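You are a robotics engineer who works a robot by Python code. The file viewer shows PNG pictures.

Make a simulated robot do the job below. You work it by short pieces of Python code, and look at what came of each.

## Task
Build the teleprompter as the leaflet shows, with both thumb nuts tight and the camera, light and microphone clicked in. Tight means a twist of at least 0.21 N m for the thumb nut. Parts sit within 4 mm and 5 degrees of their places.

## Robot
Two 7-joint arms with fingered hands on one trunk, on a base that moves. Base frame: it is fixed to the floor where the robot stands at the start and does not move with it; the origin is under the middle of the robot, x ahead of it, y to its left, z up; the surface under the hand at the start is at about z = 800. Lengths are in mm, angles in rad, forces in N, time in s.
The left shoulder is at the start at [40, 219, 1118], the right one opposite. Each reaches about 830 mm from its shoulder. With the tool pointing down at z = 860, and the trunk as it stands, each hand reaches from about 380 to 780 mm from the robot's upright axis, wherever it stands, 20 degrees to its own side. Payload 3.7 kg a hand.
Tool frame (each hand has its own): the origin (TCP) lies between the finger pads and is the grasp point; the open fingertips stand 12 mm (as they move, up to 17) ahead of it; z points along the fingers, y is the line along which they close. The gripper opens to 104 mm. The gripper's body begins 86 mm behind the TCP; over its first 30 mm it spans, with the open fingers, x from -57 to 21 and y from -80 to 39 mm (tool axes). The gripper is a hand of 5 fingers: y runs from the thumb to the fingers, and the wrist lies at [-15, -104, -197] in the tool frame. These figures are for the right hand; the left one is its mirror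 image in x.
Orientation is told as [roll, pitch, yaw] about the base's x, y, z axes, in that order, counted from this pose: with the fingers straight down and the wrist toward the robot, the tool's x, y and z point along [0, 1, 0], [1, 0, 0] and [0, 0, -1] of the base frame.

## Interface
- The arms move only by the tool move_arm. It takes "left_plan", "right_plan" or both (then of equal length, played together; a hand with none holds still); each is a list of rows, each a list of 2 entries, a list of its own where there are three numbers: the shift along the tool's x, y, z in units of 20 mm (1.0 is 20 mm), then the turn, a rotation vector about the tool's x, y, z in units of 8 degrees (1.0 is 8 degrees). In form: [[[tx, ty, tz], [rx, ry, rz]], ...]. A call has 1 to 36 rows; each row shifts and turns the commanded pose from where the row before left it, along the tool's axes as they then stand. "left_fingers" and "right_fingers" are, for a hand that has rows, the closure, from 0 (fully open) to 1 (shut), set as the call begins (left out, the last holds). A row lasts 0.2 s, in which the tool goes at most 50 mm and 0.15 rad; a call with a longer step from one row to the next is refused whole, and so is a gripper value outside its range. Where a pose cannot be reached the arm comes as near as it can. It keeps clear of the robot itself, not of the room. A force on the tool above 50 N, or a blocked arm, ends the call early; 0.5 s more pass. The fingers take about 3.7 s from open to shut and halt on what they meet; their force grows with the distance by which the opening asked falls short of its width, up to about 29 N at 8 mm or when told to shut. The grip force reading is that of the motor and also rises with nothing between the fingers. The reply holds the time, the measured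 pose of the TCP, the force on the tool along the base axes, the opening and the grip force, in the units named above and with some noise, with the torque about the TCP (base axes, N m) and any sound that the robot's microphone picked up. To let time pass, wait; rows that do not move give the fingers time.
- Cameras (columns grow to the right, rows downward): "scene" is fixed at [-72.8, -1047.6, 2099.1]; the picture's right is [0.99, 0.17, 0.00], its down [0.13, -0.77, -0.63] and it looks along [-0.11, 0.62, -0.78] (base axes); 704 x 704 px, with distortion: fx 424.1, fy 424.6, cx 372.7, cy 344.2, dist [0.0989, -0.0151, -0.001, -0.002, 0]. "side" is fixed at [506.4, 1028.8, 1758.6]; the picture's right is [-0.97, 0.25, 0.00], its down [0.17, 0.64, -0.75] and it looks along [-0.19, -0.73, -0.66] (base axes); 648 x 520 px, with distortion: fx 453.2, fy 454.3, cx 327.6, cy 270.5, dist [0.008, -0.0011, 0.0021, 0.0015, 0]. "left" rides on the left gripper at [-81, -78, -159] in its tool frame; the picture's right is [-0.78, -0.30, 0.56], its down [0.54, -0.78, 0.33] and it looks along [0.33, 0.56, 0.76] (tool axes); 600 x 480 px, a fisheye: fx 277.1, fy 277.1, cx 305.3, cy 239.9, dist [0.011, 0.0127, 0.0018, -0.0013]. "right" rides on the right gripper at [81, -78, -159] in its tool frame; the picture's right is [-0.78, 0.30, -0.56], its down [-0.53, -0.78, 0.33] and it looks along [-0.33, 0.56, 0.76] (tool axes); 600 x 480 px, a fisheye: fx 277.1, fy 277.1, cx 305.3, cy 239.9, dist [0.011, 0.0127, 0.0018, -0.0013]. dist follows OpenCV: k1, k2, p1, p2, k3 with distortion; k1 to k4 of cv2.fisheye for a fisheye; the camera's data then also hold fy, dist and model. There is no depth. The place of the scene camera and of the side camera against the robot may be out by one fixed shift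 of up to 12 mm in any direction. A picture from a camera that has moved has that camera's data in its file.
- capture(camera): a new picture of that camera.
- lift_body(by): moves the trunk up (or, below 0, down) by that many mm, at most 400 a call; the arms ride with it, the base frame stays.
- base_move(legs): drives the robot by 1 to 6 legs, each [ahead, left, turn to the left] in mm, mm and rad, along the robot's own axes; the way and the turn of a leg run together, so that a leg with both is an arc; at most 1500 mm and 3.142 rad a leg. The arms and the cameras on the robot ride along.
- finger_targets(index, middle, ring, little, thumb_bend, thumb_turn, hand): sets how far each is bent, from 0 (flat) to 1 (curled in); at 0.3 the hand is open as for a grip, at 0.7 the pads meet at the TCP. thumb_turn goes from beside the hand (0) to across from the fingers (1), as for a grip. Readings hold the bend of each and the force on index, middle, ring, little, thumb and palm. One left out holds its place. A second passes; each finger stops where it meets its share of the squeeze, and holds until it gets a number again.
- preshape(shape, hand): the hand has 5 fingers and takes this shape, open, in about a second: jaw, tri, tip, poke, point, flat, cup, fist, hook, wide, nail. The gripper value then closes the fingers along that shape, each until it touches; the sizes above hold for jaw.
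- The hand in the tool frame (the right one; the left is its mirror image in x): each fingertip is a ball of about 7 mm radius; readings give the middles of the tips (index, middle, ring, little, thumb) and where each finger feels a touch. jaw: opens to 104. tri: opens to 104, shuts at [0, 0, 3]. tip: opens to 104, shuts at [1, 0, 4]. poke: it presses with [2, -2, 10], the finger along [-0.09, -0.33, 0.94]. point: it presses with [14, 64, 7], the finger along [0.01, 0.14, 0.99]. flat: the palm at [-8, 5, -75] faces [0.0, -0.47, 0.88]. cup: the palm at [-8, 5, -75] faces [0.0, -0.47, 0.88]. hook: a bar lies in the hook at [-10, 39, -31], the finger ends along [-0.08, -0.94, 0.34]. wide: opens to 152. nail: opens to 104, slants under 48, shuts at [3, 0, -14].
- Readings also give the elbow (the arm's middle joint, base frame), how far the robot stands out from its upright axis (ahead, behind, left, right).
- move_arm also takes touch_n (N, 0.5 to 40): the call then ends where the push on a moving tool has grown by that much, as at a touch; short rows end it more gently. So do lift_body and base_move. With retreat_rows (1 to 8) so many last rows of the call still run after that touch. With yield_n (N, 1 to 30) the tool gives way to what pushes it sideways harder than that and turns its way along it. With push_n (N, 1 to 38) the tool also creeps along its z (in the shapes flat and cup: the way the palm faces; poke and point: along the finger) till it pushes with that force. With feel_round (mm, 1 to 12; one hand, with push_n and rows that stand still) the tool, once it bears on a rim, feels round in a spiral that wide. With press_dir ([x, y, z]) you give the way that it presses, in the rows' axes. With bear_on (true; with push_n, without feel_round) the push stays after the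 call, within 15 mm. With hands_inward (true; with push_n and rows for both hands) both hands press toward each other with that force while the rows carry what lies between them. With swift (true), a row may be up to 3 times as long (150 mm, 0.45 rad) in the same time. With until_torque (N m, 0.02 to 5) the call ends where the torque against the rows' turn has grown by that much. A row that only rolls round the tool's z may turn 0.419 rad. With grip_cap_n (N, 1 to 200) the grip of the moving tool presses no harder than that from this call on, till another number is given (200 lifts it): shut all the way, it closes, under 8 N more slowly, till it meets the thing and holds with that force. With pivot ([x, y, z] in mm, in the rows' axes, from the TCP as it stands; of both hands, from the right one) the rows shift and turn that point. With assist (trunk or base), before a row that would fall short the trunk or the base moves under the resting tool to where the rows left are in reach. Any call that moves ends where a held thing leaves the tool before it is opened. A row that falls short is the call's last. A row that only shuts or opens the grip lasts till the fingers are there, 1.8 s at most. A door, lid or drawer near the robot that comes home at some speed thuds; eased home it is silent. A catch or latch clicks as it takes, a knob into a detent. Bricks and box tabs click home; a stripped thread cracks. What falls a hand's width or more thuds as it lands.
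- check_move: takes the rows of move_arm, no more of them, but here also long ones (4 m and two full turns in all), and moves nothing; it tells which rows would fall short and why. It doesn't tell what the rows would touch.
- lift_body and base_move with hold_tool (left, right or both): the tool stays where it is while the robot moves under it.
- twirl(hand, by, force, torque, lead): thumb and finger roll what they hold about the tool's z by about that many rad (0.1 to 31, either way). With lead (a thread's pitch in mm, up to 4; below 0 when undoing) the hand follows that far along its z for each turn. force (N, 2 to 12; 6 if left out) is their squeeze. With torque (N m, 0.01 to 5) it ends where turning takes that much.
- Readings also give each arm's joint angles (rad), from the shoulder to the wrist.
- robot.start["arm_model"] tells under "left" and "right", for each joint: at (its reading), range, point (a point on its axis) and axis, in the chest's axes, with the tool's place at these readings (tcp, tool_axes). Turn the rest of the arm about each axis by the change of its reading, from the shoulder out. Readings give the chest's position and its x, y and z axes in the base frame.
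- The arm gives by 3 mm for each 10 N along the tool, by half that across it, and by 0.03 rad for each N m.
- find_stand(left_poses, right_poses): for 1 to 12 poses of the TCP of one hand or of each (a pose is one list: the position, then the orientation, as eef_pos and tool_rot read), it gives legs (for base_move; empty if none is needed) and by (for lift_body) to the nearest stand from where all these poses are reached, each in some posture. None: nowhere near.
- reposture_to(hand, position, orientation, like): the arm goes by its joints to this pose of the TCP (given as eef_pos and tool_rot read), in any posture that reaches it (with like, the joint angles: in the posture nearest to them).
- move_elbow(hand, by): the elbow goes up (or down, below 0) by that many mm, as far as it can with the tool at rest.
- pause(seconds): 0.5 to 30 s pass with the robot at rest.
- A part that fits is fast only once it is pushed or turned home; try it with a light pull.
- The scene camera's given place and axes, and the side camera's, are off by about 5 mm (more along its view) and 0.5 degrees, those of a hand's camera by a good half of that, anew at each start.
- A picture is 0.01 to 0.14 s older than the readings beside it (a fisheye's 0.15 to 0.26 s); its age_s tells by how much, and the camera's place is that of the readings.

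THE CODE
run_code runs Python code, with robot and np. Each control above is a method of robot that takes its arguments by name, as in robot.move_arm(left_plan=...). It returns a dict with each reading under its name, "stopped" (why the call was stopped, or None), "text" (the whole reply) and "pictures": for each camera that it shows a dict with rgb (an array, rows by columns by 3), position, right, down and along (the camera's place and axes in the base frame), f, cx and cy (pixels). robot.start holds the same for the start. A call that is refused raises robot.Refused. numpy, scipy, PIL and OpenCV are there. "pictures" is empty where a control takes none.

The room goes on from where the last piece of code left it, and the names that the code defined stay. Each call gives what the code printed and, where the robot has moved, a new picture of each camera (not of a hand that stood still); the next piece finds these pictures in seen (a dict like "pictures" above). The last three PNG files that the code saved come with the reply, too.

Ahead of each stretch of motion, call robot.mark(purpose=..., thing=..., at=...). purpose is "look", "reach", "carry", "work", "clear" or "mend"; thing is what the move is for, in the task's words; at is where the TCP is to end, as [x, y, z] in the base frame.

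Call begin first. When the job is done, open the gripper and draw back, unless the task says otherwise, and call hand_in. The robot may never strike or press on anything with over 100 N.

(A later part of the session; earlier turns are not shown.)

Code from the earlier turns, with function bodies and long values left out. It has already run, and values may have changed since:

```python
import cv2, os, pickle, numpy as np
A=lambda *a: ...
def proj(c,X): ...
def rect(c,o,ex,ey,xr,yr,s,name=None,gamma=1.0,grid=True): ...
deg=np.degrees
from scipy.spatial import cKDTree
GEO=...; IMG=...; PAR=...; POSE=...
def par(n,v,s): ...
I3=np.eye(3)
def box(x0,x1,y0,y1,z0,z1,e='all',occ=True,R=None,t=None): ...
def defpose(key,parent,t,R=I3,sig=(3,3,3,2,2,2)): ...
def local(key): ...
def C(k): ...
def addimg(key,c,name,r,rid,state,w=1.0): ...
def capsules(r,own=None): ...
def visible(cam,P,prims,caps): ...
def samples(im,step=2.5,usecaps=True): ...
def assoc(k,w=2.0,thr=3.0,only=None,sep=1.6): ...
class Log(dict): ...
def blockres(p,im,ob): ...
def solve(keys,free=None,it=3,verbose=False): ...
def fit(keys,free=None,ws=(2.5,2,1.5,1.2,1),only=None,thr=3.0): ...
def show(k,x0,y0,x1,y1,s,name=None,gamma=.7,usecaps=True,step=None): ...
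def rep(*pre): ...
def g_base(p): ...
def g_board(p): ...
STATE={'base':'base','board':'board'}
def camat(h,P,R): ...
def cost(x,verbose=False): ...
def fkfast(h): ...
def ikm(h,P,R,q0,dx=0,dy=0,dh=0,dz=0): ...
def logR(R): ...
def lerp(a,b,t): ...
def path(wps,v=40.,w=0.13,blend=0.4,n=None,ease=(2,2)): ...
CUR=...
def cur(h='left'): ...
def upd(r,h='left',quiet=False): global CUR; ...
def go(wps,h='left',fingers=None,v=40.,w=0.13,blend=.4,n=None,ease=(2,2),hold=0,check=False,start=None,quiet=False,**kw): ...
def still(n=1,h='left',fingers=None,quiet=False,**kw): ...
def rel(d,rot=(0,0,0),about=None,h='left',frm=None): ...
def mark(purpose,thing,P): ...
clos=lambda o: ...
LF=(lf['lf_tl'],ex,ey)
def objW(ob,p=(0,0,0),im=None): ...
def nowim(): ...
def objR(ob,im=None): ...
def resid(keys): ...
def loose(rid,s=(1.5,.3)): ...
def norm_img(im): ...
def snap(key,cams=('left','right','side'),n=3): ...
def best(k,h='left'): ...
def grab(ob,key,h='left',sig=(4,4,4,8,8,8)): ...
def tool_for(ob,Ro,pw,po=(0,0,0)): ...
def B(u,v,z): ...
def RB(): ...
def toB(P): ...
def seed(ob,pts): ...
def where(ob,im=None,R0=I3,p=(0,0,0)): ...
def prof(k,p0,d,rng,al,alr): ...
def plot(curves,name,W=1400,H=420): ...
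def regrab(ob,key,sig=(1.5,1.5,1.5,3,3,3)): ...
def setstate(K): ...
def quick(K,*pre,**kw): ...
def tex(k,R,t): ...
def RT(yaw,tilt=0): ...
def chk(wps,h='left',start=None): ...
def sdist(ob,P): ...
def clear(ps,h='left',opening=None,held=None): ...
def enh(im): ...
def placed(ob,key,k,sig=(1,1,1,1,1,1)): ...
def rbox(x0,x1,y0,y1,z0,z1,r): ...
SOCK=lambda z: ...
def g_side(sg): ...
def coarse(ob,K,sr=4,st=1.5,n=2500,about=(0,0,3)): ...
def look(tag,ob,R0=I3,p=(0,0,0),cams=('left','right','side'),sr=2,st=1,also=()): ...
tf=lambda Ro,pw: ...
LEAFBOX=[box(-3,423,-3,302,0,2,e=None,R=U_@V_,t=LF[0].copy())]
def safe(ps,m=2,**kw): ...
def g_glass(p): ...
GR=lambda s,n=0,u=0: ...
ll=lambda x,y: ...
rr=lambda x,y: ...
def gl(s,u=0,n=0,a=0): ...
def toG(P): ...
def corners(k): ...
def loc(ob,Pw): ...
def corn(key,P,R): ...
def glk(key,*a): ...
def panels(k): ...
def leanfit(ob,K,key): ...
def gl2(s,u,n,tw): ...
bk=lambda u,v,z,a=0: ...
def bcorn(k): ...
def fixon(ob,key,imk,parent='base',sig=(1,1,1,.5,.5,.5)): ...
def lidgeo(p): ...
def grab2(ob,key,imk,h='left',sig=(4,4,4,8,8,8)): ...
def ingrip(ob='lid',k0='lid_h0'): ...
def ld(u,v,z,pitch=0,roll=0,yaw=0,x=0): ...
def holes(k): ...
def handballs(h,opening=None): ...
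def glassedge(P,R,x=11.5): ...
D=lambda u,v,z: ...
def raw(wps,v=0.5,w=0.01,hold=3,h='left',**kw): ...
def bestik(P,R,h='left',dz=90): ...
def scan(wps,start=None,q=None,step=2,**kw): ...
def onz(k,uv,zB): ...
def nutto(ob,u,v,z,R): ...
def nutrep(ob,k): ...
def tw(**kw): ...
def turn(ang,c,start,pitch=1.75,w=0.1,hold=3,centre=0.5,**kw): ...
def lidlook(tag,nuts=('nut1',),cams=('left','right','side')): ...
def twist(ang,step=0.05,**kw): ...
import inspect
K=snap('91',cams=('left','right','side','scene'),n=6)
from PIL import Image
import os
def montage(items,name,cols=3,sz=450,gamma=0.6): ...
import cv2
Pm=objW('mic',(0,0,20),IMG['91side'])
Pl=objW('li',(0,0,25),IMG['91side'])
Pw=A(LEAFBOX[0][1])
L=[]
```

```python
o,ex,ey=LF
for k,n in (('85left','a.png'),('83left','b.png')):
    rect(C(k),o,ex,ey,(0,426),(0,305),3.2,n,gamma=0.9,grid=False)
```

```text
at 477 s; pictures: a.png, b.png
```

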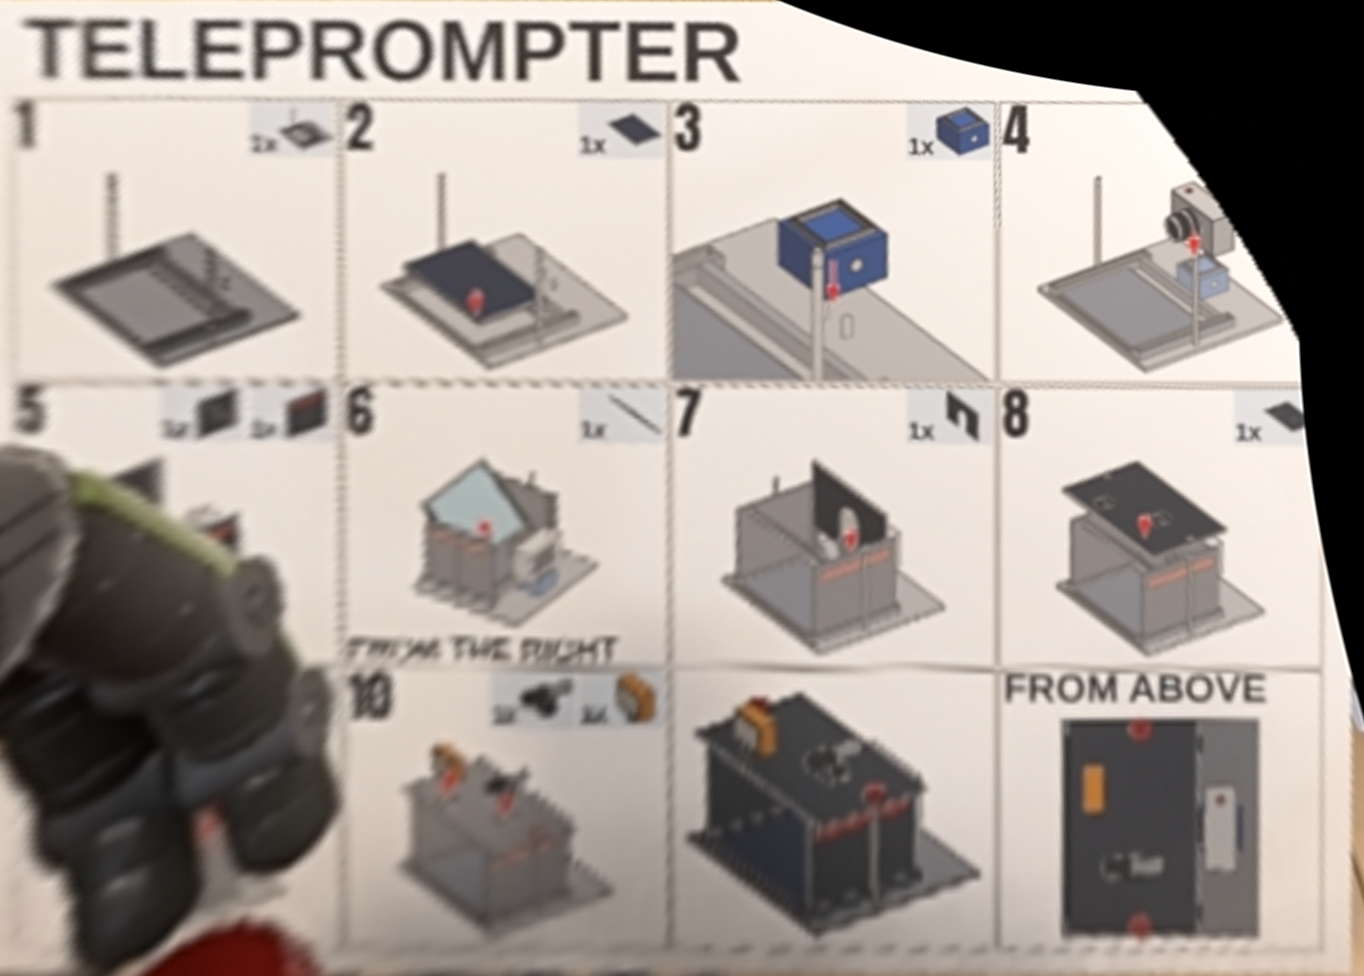

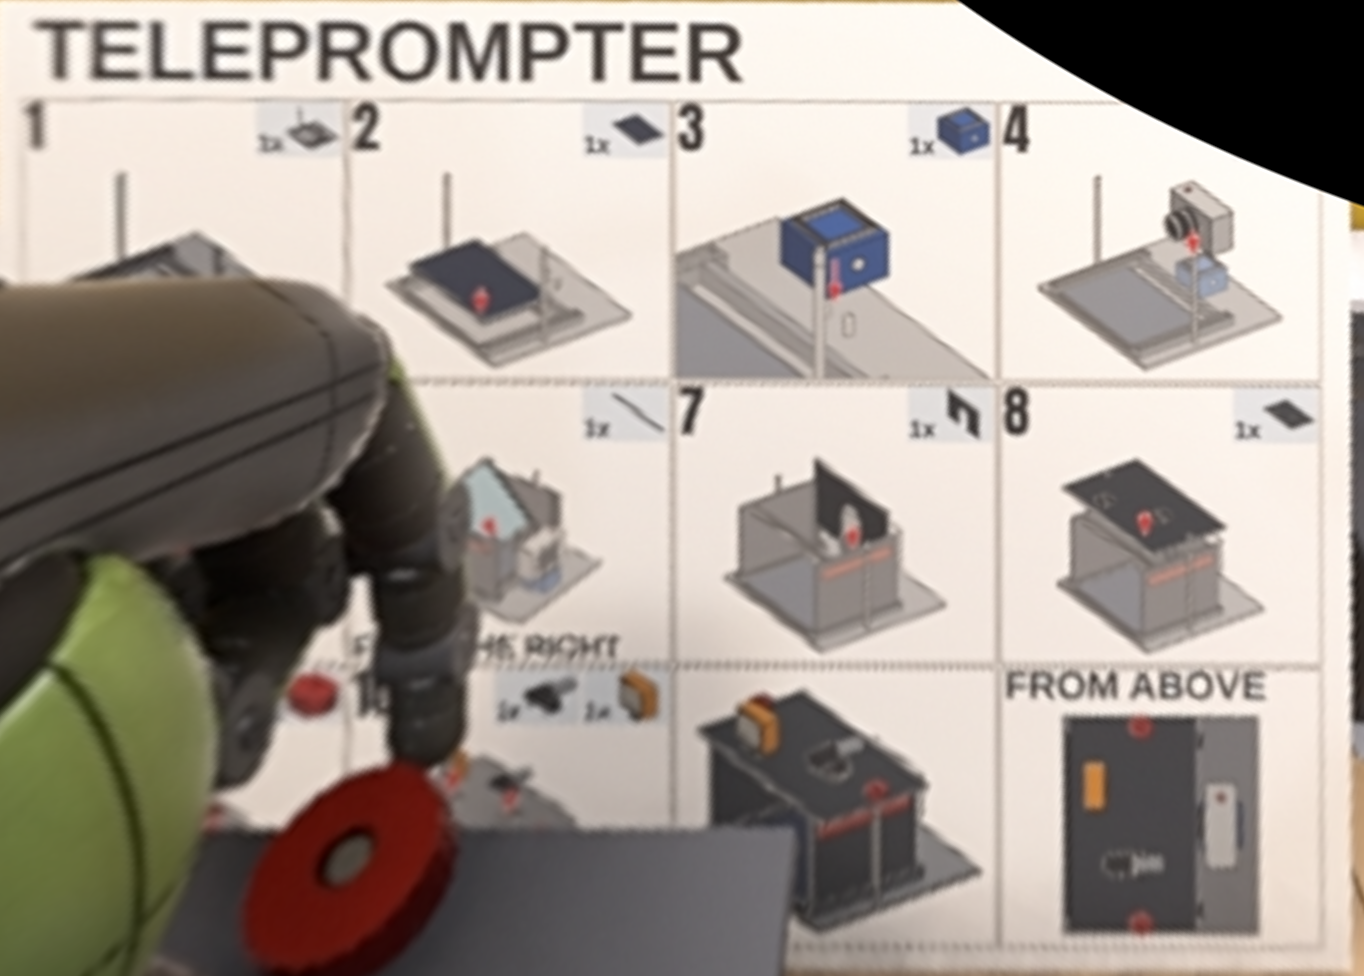

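```python
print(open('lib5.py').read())
for ob in ('mic','li'):
    for pr in GEO[ob](PAR): print(ob,pr)
print(CUR.keys())
```

```text
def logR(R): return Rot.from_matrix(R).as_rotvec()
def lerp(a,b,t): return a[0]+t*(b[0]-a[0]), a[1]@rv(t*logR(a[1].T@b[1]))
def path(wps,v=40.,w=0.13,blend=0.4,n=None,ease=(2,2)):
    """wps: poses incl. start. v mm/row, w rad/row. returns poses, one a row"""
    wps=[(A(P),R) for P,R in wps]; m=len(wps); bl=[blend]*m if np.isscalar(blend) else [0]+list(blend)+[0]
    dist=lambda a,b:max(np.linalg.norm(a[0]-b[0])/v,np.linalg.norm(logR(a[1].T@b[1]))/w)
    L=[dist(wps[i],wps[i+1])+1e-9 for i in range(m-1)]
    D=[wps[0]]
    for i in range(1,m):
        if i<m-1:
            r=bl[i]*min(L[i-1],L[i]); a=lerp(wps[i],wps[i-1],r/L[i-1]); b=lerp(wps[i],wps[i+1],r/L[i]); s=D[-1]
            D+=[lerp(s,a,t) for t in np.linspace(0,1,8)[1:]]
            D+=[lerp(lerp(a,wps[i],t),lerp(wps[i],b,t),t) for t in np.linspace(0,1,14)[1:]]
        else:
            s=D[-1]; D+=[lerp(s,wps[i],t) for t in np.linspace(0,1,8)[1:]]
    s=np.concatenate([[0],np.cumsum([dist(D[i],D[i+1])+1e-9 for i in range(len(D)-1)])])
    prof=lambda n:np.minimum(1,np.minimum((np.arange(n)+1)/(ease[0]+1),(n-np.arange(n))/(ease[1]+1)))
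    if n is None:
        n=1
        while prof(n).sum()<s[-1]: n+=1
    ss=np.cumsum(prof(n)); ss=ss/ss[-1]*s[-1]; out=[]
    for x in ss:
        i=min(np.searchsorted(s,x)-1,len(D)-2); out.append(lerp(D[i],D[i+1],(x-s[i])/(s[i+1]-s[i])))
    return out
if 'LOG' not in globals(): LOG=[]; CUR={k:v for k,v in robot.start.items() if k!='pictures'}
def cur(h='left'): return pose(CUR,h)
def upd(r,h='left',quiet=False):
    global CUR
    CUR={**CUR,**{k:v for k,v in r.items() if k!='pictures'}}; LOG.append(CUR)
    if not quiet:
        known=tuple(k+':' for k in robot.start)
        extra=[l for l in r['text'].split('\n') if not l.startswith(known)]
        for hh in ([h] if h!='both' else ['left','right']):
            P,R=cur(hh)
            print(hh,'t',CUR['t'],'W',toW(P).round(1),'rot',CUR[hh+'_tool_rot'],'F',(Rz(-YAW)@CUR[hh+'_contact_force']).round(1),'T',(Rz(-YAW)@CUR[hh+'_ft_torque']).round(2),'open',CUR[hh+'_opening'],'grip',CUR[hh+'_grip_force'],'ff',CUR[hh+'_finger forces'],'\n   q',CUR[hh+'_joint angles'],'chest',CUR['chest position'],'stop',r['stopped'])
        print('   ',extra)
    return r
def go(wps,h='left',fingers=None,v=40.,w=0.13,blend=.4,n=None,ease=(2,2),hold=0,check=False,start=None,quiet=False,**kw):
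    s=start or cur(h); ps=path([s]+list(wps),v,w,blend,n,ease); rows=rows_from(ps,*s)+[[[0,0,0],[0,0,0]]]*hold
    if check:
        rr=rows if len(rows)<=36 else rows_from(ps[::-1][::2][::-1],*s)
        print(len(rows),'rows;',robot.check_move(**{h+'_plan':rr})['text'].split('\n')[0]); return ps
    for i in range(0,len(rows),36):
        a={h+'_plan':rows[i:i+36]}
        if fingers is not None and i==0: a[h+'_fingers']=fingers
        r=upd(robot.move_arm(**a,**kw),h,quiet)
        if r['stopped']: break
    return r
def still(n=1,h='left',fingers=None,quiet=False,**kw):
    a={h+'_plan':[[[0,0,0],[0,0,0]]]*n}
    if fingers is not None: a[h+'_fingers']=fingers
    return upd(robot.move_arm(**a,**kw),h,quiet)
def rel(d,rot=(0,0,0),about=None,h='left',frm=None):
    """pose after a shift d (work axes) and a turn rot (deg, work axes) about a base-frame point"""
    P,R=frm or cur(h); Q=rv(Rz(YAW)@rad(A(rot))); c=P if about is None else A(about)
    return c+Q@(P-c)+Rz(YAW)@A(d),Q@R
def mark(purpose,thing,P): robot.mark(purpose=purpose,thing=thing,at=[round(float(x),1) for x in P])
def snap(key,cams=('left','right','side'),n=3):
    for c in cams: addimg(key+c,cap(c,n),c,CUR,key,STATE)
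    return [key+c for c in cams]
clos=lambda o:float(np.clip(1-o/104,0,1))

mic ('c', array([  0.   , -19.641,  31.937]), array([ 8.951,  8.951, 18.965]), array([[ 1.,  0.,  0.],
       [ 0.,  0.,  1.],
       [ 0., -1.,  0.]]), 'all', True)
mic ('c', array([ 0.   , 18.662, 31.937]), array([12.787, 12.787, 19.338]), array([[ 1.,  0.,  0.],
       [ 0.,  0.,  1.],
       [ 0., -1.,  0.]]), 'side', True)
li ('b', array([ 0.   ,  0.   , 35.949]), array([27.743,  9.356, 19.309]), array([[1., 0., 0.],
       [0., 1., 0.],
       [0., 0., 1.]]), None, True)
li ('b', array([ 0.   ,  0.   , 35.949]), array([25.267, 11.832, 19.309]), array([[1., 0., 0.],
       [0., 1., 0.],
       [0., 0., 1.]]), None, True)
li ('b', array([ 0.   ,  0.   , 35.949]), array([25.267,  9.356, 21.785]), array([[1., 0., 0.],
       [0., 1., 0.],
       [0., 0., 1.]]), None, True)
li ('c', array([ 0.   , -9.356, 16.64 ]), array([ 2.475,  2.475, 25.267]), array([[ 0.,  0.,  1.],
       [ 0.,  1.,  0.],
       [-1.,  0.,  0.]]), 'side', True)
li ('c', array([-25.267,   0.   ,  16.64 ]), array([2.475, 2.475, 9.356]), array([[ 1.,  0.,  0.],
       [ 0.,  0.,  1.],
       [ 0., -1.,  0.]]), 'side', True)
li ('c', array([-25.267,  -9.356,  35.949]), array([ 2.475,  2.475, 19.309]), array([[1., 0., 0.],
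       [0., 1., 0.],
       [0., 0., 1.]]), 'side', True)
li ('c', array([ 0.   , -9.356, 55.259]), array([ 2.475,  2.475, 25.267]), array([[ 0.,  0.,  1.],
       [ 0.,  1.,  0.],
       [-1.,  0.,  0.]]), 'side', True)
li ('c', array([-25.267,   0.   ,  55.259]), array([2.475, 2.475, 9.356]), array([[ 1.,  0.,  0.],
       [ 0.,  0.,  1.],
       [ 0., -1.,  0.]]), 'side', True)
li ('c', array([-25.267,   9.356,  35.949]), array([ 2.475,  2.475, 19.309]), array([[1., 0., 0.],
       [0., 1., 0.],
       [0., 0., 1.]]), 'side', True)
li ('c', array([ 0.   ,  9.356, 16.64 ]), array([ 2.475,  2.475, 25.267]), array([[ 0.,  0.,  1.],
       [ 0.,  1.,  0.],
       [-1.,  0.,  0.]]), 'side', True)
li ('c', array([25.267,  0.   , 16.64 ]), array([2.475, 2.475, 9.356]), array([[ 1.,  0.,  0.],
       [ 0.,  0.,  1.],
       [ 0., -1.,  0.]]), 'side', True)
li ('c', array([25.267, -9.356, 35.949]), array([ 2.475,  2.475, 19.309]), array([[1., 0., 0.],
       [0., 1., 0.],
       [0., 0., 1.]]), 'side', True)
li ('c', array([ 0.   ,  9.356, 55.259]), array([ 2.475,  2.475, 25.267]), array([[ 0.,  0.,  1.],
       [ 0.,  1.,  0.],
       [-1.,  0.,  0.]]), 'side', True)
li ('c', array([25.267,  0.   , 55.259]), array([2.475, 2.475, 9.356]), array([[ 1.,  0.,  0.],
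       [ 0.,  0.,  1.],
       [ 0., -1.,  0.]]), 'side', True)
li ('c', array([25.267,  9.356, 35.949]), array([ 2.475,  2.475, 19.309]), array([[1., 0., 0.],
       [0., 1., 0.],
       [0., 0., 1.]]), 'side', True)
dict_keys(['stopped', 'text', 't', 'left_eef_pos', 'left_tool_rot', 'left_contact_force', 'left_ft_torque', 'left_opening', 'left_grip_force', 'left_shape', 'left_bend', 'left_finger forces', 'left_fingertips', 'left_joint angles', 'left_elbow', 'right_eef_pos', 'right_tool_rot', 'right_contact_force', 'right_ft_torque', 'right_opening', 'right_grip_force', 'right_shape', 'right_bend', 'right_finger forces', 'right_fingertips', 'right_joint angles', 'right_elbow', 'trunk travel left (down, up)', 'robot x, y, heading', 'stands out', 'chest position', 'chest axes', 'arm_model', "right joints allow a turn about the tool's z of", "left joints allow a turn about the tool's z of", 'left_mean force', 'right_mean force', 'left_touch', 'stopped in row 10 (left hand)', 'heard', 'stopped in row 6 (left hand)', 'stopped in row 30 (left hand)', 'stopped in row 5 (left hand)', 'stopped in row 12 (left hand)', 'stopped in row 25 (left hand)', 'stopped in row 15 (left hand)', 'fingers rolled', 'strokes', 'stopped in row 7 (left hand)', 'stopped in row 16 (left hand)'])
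at 477 s; pictures: none, as the robot has not moved
```

```python
GEO_mic0=GEO['mic']; GEO_li0=GEO['li']
par('mf_x',11.2,1.5); par('mf_y0',-11.2,2); par('mf_y1',11.2,2); par('mf_h',18,4)
par('mh_o',15.2,2); par('mh_h',5,2); par('mh_w',3,1); par('lh_o',13.5,2)
par('lf_x',9,0.5)
GEO['mic']=lambda p: GEO_mic0(p)+[box(-p['mf_x'],p['mf_x'],p['mf_y0'],p['mf_y1'],0,p['mf_h'])]
GEO['li']=lambda p: GEO_li0(p)+[box(-p['lf_x'],p['lf_x'],-p['lf_x'],p['lf_x'],0,p['li_z0'])]
def frame(o,w,h):
    i=o-w
    return [box(-o,o,-o,o,0,h,e='all',occ=False),box(-i,i,-i,i,0,h,e='top',occ=False),box(-o,o,-o,-i,0,h,e=None),box(-o,o,i,o,0,h,e=None),box(-o,-i,-o,o,0,h,e=None),box(i,o,-o,o,0,h,e=None)]
GEO['mh']=lambda p: frame(p['mh_o'],p['mh_w'],p['mh_h'])
GEO['lh']=lambda p: frame(p['lh_o'],p['mh_w'],p['mh_h'])
defpose('mh','board',local('mic0')[1],I3,(2,2,0.01,0.01,0.01,1)); defpose('lh','board',local('li0')[1],I3,(2,2,0.01,0.01,0.01,1))
KM=['65left','64left','11left','77left','76left','62left','58left','60left','7left','10left','55left','8left']
for k in KM: IMG[k]['state'].update(mh='mh',lh='lh',mic='mic0',li='li0')
fit(KM,free=lambda k:k.startswith(('mf_','mh_','lh_','mh.','lh.')),only=['mic','mh','lh','li'],ws=(3,2.5,2,1.5,1,1))
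print({k:round(float(v),2) for k,v in PAR.items() if k.startswith(('mf_','mh_','lh_','mh.','lh.'))})
def ovm(items,name,cols=3,sz=450,gamma=0.6,usecaps=False,obs=None):
    tiles=[]
    for k,Pw,rmm in items:
        c=C(k); o=A(c['position']); d=np.linalg.norm(Pw-o)
        fw=(Pw-o)/d; rt=np.cross(fw,[0,0,1.]); rt/=np.linalg.norm(rt); dn=np.cross(fw,rt)
        g=np.linspace(-rmm,rmm,sz); X=Pw+g[None,:,None]*rt+g[:,None,None]*dn
        uv=proj(c,X.reshape(-1,3)).reshape(sz,sz,2).astype(np.float32)
        t=cv2.remap(c['rgb'].astype(np.float32),uv[...,0],uv[...,1],cv2.INTER_CUBIC)
        t=(np.clip(t/255,0,1)**gamma*255).astype(np.uint8).copy(); cv2.putText(t,k,(5,18),0,0.6,(0,255,255),1)
        S_,s,eid,q,tt=samples(IMG[k],step=1.0,usecaps=usecaps)
        if obs: m=np.array([S_[e][0] in obs for e in eid]); q=q[m]
        dd,ii=cKDTree(uv.reshape(-1,2)).query(q)
        for a,i in zip(dd,ii):
            if a<0.3: t[max(i//sz-0,0):i//sz+2,i%sz:i%sz+2]=(255,0,255)
        tiles.append(t)
    while len(tiles)%cols: tiles.append(np.zeros_like(tiles[0]))
    Image.fromarray(np.vstack([np.hstack(tiles[i:i+cols]) for i in range(0,len(tiles),cols)])).save(name)
ovm([(k,Pm,45) for k in ['65left','11left','77left','62left','58left','7left']],'a.png')
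ovm([(k,Pl,45) for k in ['77left','10left','65left','11left']],'b.png',cols=2)
for nm,P in (('mic pick',B(-32.7,285,32)),('mic put',B(-50.5,19,186)),('li pick',B(-32.8,374,42)),('li put',B(49.7,59,196))):
    for y in ((-180,0) if nm[0]=='m' else (-90,90)):
        print(nm,y,bestik(P,RT(y)))
```

```text
fit (2037, 0.25242531555322745, 0.2428938597559686)
{'mf_x': 11.52, 'mf_y0': -12.11, 'mf_y1': 11.66, 'mf_h': 25.29, 'mh_o': 16.0, 'mh_h': 6.86, 'mh_w': 3.62, 'lh_o': 13.86, 'mh.x': 0.01, 'mh.y': -0.82, 'mh.z': 0.0, 'mh.rx': -0.0, 'mh.ry': 0.0, 'mh.rz': 0.01, 'lh.x': 0.13, 'lh.y': -0.22, 'lh.z': 0.0, 'lh.rx': -0.0, 'lh.ry': 0.0, 'lh.rz': 0.04}
mic pick -180 (array([ 1.482,  0.727, -1.999,  1.349,  2.025, -1.594, -2.52 ]), np.float64(0.4133515661782816))
mic pick 0 (array([ 0.985,  1.255, -1.559,  2.19 ,  0.414, -1.035,  1.404]), np.float64(0.32343969731601296))
mic put -180 (array([ 1.729,  0.163, -1.878,  1.246,  2.393, -1.654, -2.051]), np.float64(0.353490019502245))
mic put 0 (array([ 1.903,  0.306, -1.934,  2.136,  1.087, -1.42 ,  2.012]), np.float64(0.3776534005095944))
li pick -90 (array([ 1.012,  1.304, -1.387,  1.513,  2.144, -1.096, -1.551]), np.float64(0.7182718580682197))
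li pick 90 (array([ 1.488,  0.99 , -2.006,  1.904,  1.053, -1.692,  2.695]), np.float64(0.3070425659539393))
li put -90 (array([ 1.521,  0.619, -1.505,  1.498,  1.923, -1.08 , -0.691]), np.float64(0.9268413507933317))
li put 90 (array([ 1.947, -0.068, -2.224,  1.187,  1.938, -1.731,  2.687]), np.float64(0.27592542456204505))
at 477 s; pictures: a.png, b.png
```

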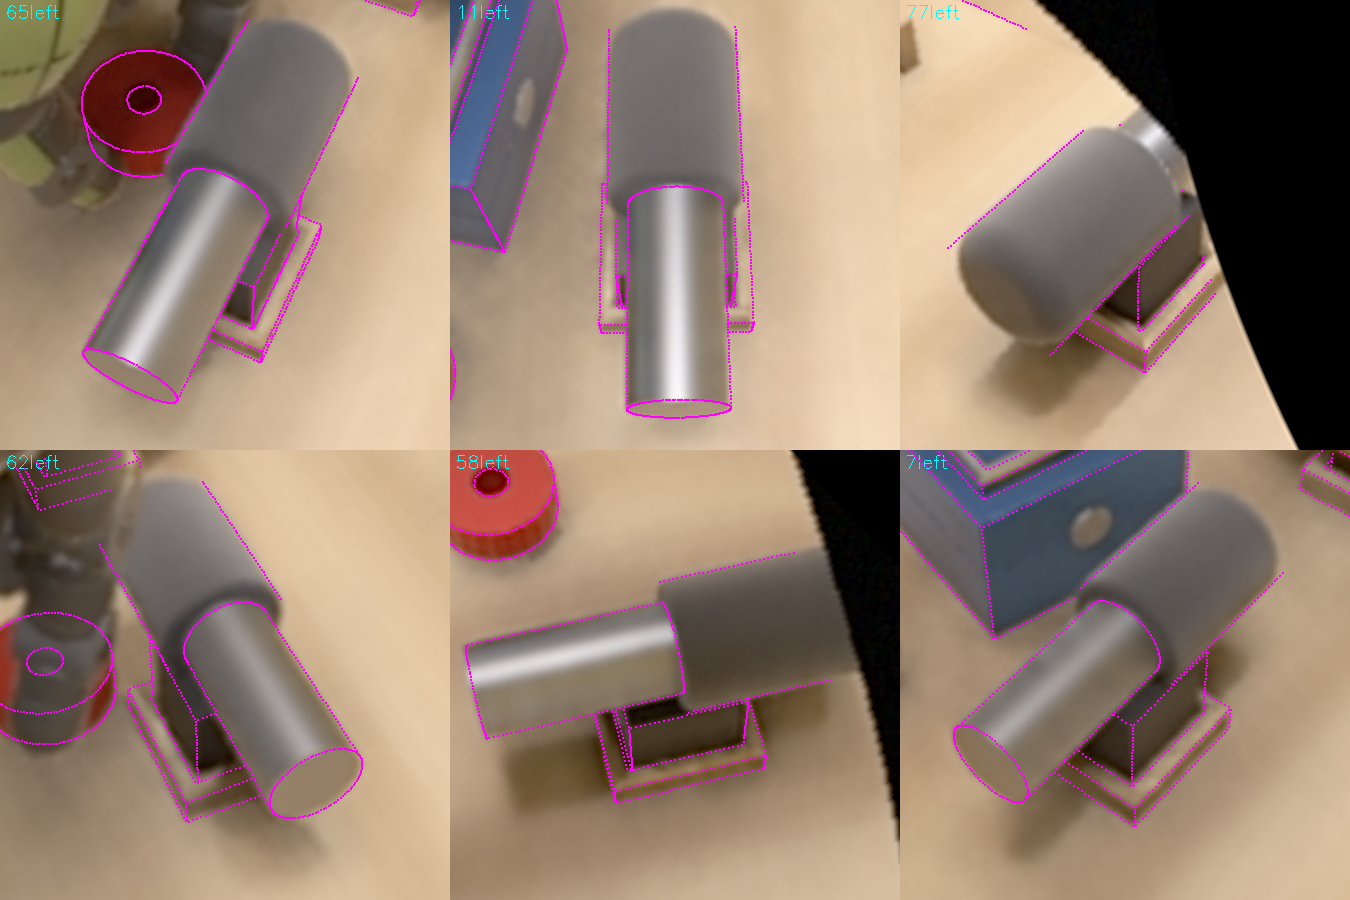

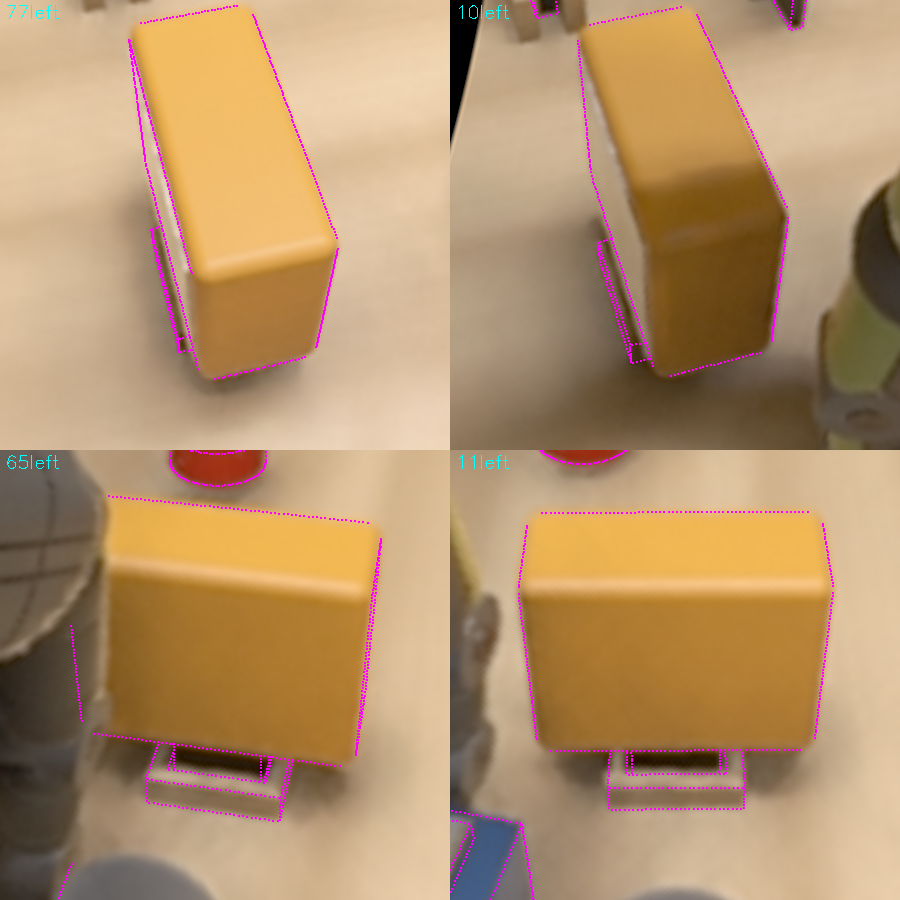

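```python
STATE.update(mh='mh',lh='lh')
setstate(K); quick(K[:3],'zz')
P0,R0_=best('91left'); print(toB(P0))
Pmg=objW('mic',(0,10,PAR['mic_z']),IMG['91left']); print(toB(Pmg))
Rm=RT(-180)
wps=[(P0+D(0,0,38),R0_),(B(-70,165,203),RT(-184)),(Pmg+D(0,0,85),Rm),(Pmg+D(0,0,42),Rm)]
print(chk(wps)); 
scan(wps)
ps=go(wps,check=True,v=38)
clear(ps,opening=46)
```

```text
fit (1943, 0.1753636615675194, 0.014398033094315737)
91left board 87 0.08, lid 376 0.40, nut1 48 0.16, mic 32 0.20, kam 18 0.03, mh 19 0.41
91right base 159 0.14, board 84 0.17, back 19 0.36, green 190 0.09, red 95 0.18, lid 424 0.17, ris 129 0.19, nut1 31 0.32, nut2 69 0.22, li 20 0.33, kam 143 0.15
91side base 107 0.30, board 232 0.13, green 8 0.16, red 12 0.11, glass 15 0.78, lid 109 0.12, nut2 32 0.26, li 29 0.19, mic 16 0.22, mh 4 0.12, lh 2 0.47

n91l.x 0.07(0.06), n91l.y -0.48(0.06), n91l.z 0.57(0.11), n91l.rx 0.01(0.03), n91l.ry 0.02(0.04), n91l.rz 0.04(0.03)
n91r.x 0.39(0.07), n91r.y -0.16(0.08), n91r.z -0.58(0.10), n91r.rx 0.04(0.02), n91r.ry -0.05(0.02), n91r.rz 0.07(0.02)
[-126.566   -0.063  164.945]
[-32.76  284.791  28.046]
every row is in reach
True
[-127.    0.  178.] [ 1.72  0.14 -1.83  1.51  2.35 -1.58 -1.97] 0.43
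[-111.   45.  203.] [ 1.8   0.27 -1.86  1.58  2.39 -1.6  -2.  ] 0.4
[-85. 120. 202.] [ 1.87  0.46 -1.97  1.63  2.39 -1.63 -2.13] 0.38
[-62. 192. 181.] [ 1.87  0.61 -2.07  1.62  2.32 -1.65 -2.26] 0.36
[-42. 254. 136.] [ 1.78  0.72 -2.1   1.53  2.21 -1.66 -2.4 ] 0.35
[-33. 285.  83.] [ 1.63  0.76 -2.06  1.43  2.11 -1.64 -2.49] 0.37
[-33. 285.  70.] [ 1.59  0.75 -2.05  1.41  2.08 -1.63 -2.49] 0.38
13 rows; every row is in reach
hand clearance: base 21.1@0, back 53.0@0, red 23.2@0, glass 50.9@4, lid 16.2@0, nut1 10.8@0, mic 28.1@12, mh 57.1@12 of 13
at 477 s; pictures: scene, side
```

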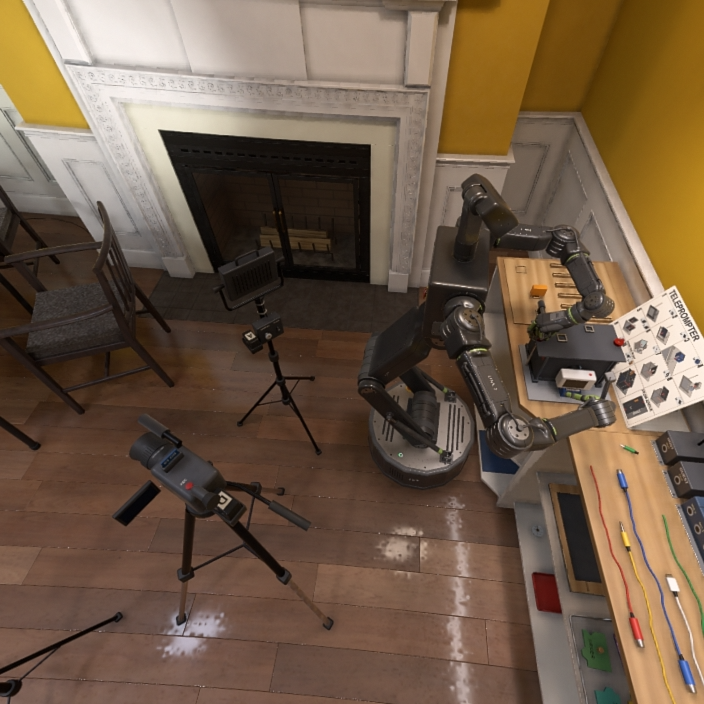

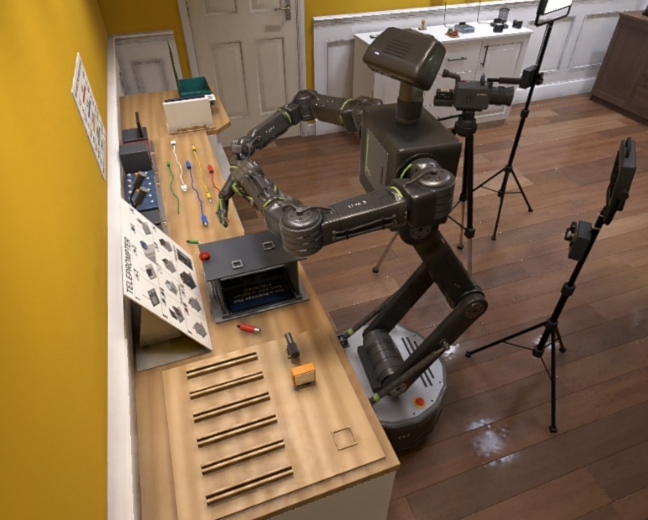

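```python
mark('clear','thumb nut',P0+D(0,0,38))
still(1,fingers=clos(46))
print(CUR['left_fingertips'])
assert CUR['left_opening']>38
mark('reach','microphone',Pmg+D(0,0,4))
P0,R0_=cur('left')
wps=[(P0+D(0,0,40),R0_),(B(-70,165,203),RT(-184)),(Pmg+D(0,0,85),Rm),(Pmg+D(0,0,34),Rm)]
r=go(wps,v=36,hold=2,blend=[0.35,0.45,0.45])
K=snap('92'); setstate(K); quick(K,'zz')
P,R=best('92left'); print(toB(P),deg(logR(RB().T@R@Rm.T@RB())))
print(CUR['left_fingertips'])
show('92left',200,190,400,370,5,'a.png')
```

```text
left t 478.1 W [-125.1   -0.3  977.2] rot [0.003, 0.002, 3.044] F [-0.2  0.3  0.2] T [-0.02  0.01  0.02] open 47.4 grip 0.2 ff [0.1, 0.1, 0.1, 0.0, 0.1, 0.0] 
   q [1.497, 0.173, -1.573, 1.531, 2.117, -1.737, -1.834] chest [3.7, -0.8, 1204.7] stop None
    ['left_mean force: [0.24, -0.06, -0.09]', 'right_mean force: [-0.01, 0.06, 0.03]', "left joints allow a turn about the tool's z of: [1.571, -4.189]"]
[[-9.0, 30.5, 3.8], [9.2, 29.6, 4.3], [25.4, -5.8, -56.0], [35.9, -8.9, -61.9], [-0.6, -30.9, 3.2]]
left t 482.2 W [-33.8 284.2 871.9] rot [0.002, -0.001, -3.049] F [-0.9 -0.5 -0.3] T [0.02 0.03 0.01] open 47.4 grip 0.0 ff [0.1, 0.0, 0.0, 0.1, 0.0, 0.1] 
   q [1.37, 0.806, -1.698, 1.428, 1.894, -1.77, -2.423] chest [3.2, 1.0, 1203.1] stop None
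    ['left_mean force: [-0.01, 0.13, 0.08]', 'right_mean force: [-0.3, -0.05, 0.25]', "left joints allow a turn about the tool's z of: [0.873, -2.269]"]
fit (1948, 0.16162601307195218, 0.017526752216120187)
92left base 149 0.19, board 219 0.11, glass 10 0.93, lid 9 0.13, li 99 0.24, mic 38 0.23, mh 29 0.19, lh 2 0.26
92right base 159 0.13, board 61 0.20, back 18 0.35, green 191 0.09, red 95 0.12, lid 437 0.17, ris 129 0.19, nut1 82 0.23, nut2 72 0.29, li 5 0.20, kam 144 0.13
92side base 31 0.40, board 220 0.11, green 2 0.12, lid 71 0.13, nut1 29 0.19, nut2 23 0.25, li 28 0.15, mic 12 0.19, mh 4 0.11, lh 1 0.14

n92l.x -0.40(0.10), n92l.y -0.29(0.06), n92l.z -0.13(0.16), n92l.rx 0.03(0.04), n92l.ry 0.01(0.04), n92l.rz 0.02(0.03)
n92r.x 0.09(0.08), n92r.y -0.19(0.07), n92r.z -1.02(0.11), n92r.rx 0.05(0.02), n92r.ry -0.01(0.02), n92r.rz -0.05(0.02)
[-35.479 285.268  60.813] [-0.035  0.039 -0.054]
[[-9.0, 30.5, 3.8], [9.2, 29.6, 4.3], [24.9, -6.4, -55.3], [36.6, -8.6, -61.8], [-0.6, -30.9, 3.2]]
at 482 s; pictures: scene, left, side, a.png
```

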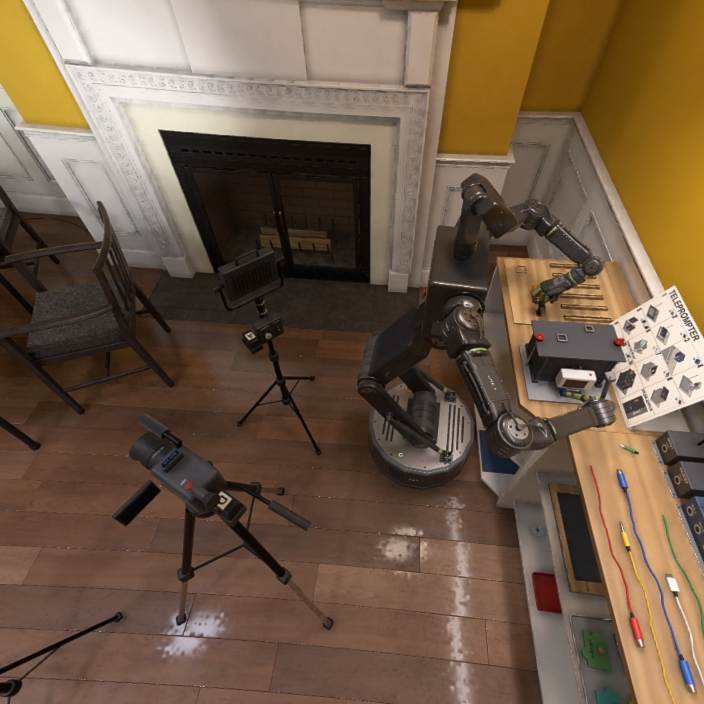

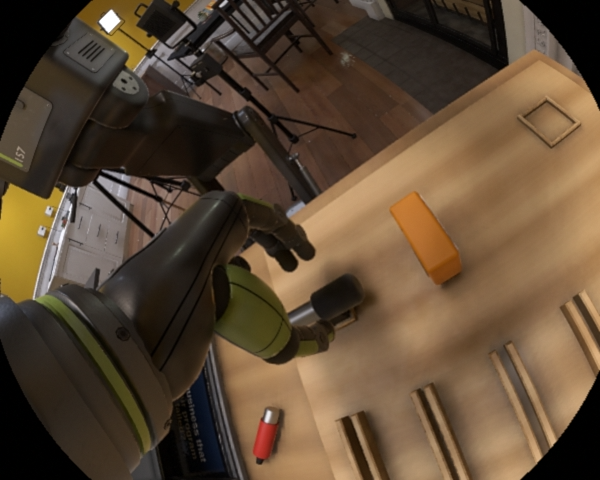

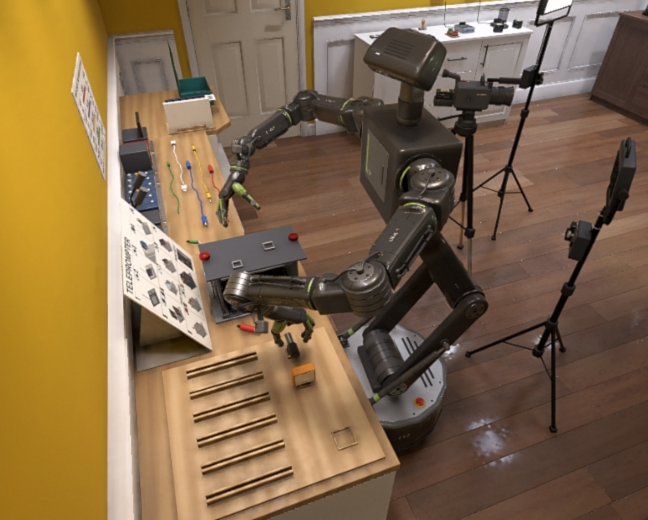

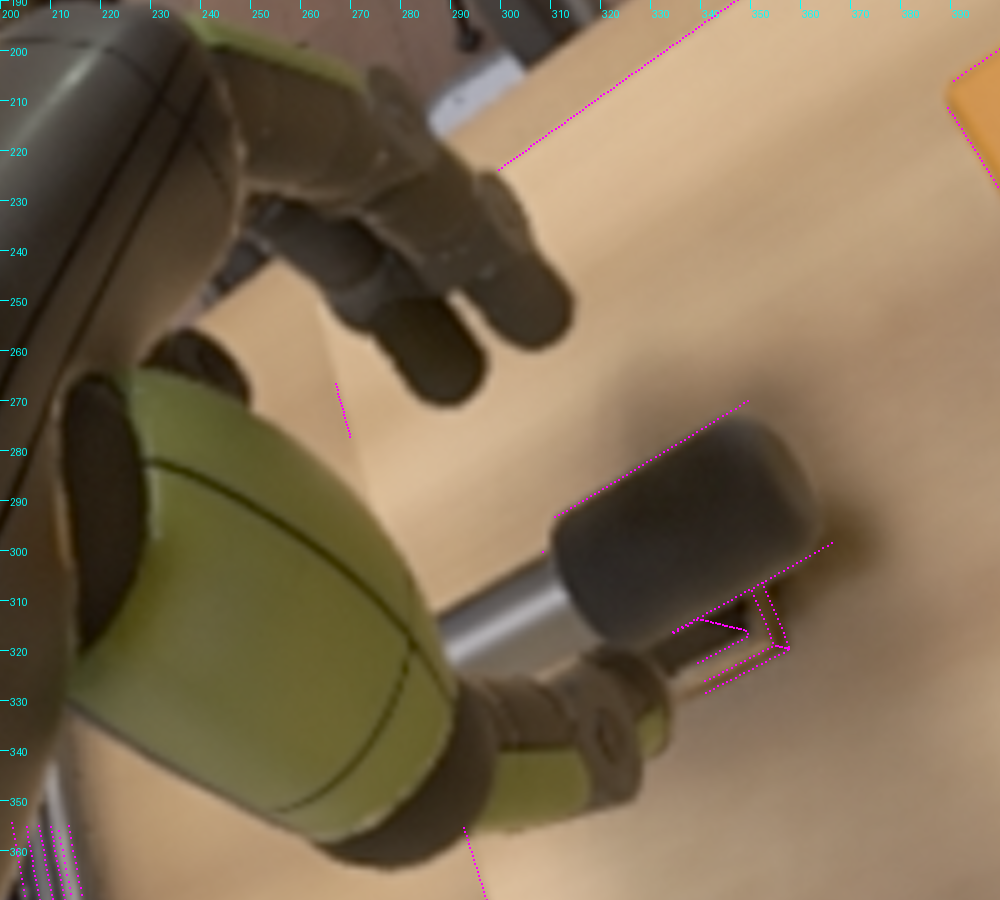

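```python
Pg=objW('mic',(0,11.5,PAR['mic_z']),IMG['92left'])+D(-0.3,0,3.8)
r=go([(Pg,Rm)],v=12,hold=2,start=best('92left'),fingers=clos(38))
K=snap('93',('left','side')); setstate(K); quick(K,'zz')
P,R=best('93left'); print(toB(P),toB(Pg)); print(CUR['left_fingertips'])
show('93left',220,200,400,370,5,'a.png')
```

```text
left t 483.7 W [-31.2 285.2 842.6] rot [0.002, -0.001, -3.049] F [-0.8 -0.2  0.6] T [-0.01 -0.01  0.01] open 38.0 grip 0.1 ff [0.0, 0.1, 0.1, 0.0, 0.0, 0.1] 
   q [1.328, 0.773, -1.728, 1.363, 1.873, -1.717, -2.47] chest [3.4, 0.2, 1205.3] stop None
    ['left_mean force: [-0.2, -0.03, 0.13]', 'right_mean force: [0.29, -0.42, -0.18]', "left joints allow a turn about the tool's z of: [0.873, -2.094]"]
fit (543, 0.23851011839132158, 0.006917112743504383)
93left base 102 0.27, board 230 0.13, red 2 0.46, lid 33 0.20, nut1 4 0.33, li 117 0.32, mic 33 0.46, mh 18 0.32, lh 4 0.21
93side base 12 0.33, board 220 0.12, lid 80 0.12, nut1 29 0.19, nut2 32 0.27, li 29 0.15, mic 8 0.17, mh 3 0.17, lh 1 0.12

n93l.x 1.10(0.10), n93l.y -0.34(0.06), n93l.z 1.19(0.14), n93l.rx 0.00(0.03), n93l.ry 0.02(0.04), n93l.rz 0.06(0.04)
n93r.x 0.00(0.70), n93r.y 0.00(0.70), n93r.z 0.00(0.70), n93r.rx 0.00(0.05), n93r.ry 0.00(0.05), n93r.rz 0.00(0.05)
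[-31.545 285.439  32.231] [-33.067 286.291  31.846]
[[-9.4, 25.9, 4.1], [9.1, 26.3, 4.1], [24.9, -6.4, -55.3], [35.6, -7.8, -61.3], [0.6, -26.8, 3.3]]
at 484 s; pictures: scene, left, side, a.png
```

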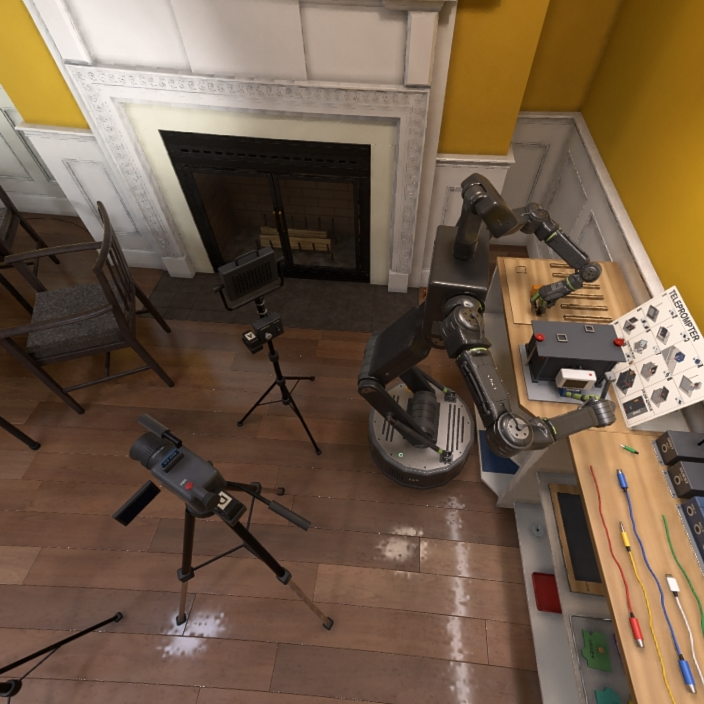

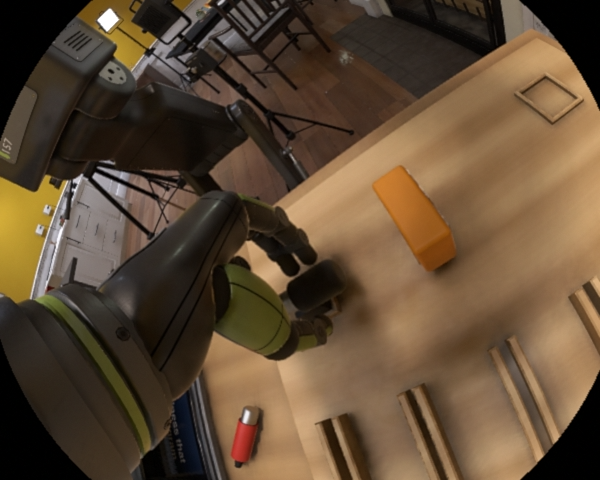

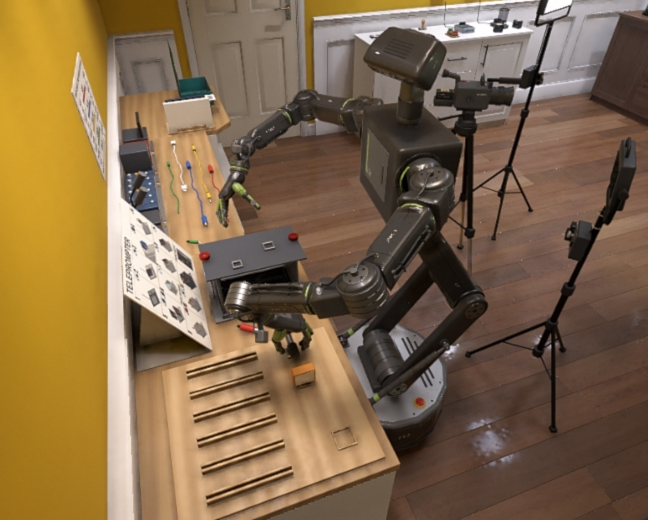

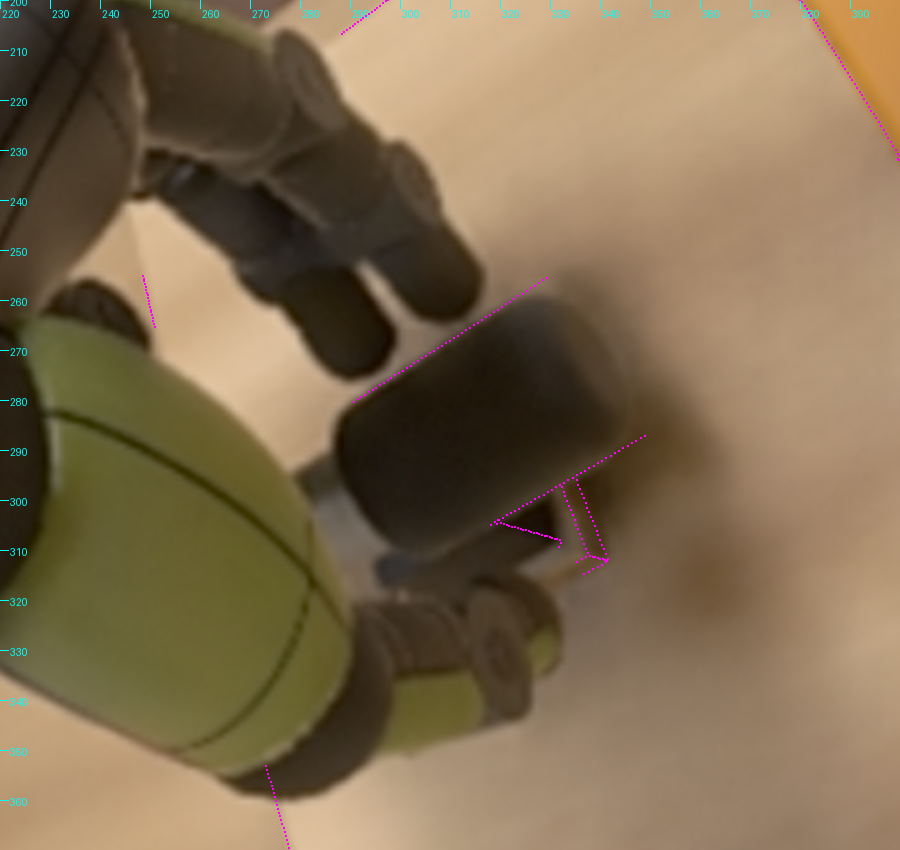

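```python
r=still(3,fingers=1.0,grip_cap_n=22)
print(CUR['left_fingertips'],r.get('left_touch'))
K=snap('94',('left','side')); setstate(K); 
fit(K,free=lambda k:k.startswith(('n94l.',)),only=[o for o in STATE if o!='mic'],ws=(2.5,1.5,1))
grab2('mic','mic_h0','94left',sig=(1.5,1.5,1,4,4,4)); setstate(K); quick(K,'mic_h0'); where('mic','94left')
ovm([(k,objW('mic',(0,0,20),IMG[k]),48) for k in K],'a.png',cols=2,sz=650)
```

```text
left t 485.6 W [-31.4 284.9 842.5] rot [0.002, -0.001, -3.049] F [-0.6  0.2  0. ] T [ 0.02 -0.   -0.02] open 20.2 grip 21.9 ff [9.8, 10.1, 0.0, 0.1, 19.3, 0.0] 
   q [1.328, 0.773, -1.728, 1.363, 1.873, -1.717, -2.47] chest [3.4, 0.2, 1205.3] stop None
    ['left_mean force: [-0.15, -0.42, 0.1]', 'left_touch: [[-8.1, 12.6, 2.4], [9.5, 12.1, 3.2], -, -, [0.2, -13.4, 1.3]]', 'right_mean force: [-0.04, -0.11, 0.07]', "left joints allow a turn about the tool's z of: [0.873, -2.094]"]
[[-7.4, 16.9, 3.4], [8.9, 16.6, 3.1], [25.3, -6.0, -63.5], [35.9, -6.7, -69.0], [0.0, -17.9, 3.0]] [[-8.1, 12.6, 2.4], [9.5, 12.1, 3.2], None, None, [0.2, -13.4, 1.3]]
fit (512, 0.2342699990289663, 0.013058951072774374)
fit (525, 0.23061493700122962, 0.6364789713958529)
94left base 102 0.29, board 233 0.14, red 2 0.40, lid 33 0.21, nut1 4 0.09, li 115 0.37, mic 11 0.21, mh 19 0.19, lh 4 0.18
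94side base 12 0.25, board 220 0.11, lid 81 0.10, nut1 29 0.19, nut2 31 0.24, li 29 0.16, mic 2 0.32, mh 3 0.12, lh 1 0.12
mic_h0.x 0.03(1.50), mic_h0.y -0.43(1.26), mic_h0.z -0.29(0.95), mic_h0.rx -1.66(2.32), mic_h0.ry -2.23(2.44), mic_h0.rz 0.01(1.39)
n94l.x 0.86(0.12), n94l.y -0.10(0.05), n94l.z 0.62(0.14), n94l.rx -0.01(0.03), n94l.ry 0.01(0.04), n94l.rz 0.04(0.03)
n94r.x 0.00(0.70), n94r.y 0.00(0.70), n94r.z 0.00(0.70), n94r.rx 0.00(0.05), n94r.ry 0.00(0.05), n94r.rz 0.00(0.05)
mic at B [-32.24 274.77  -3.57] rot [2.24 1.65 0.23]
at 486 s; pictures: scene, left, side, a.png
```

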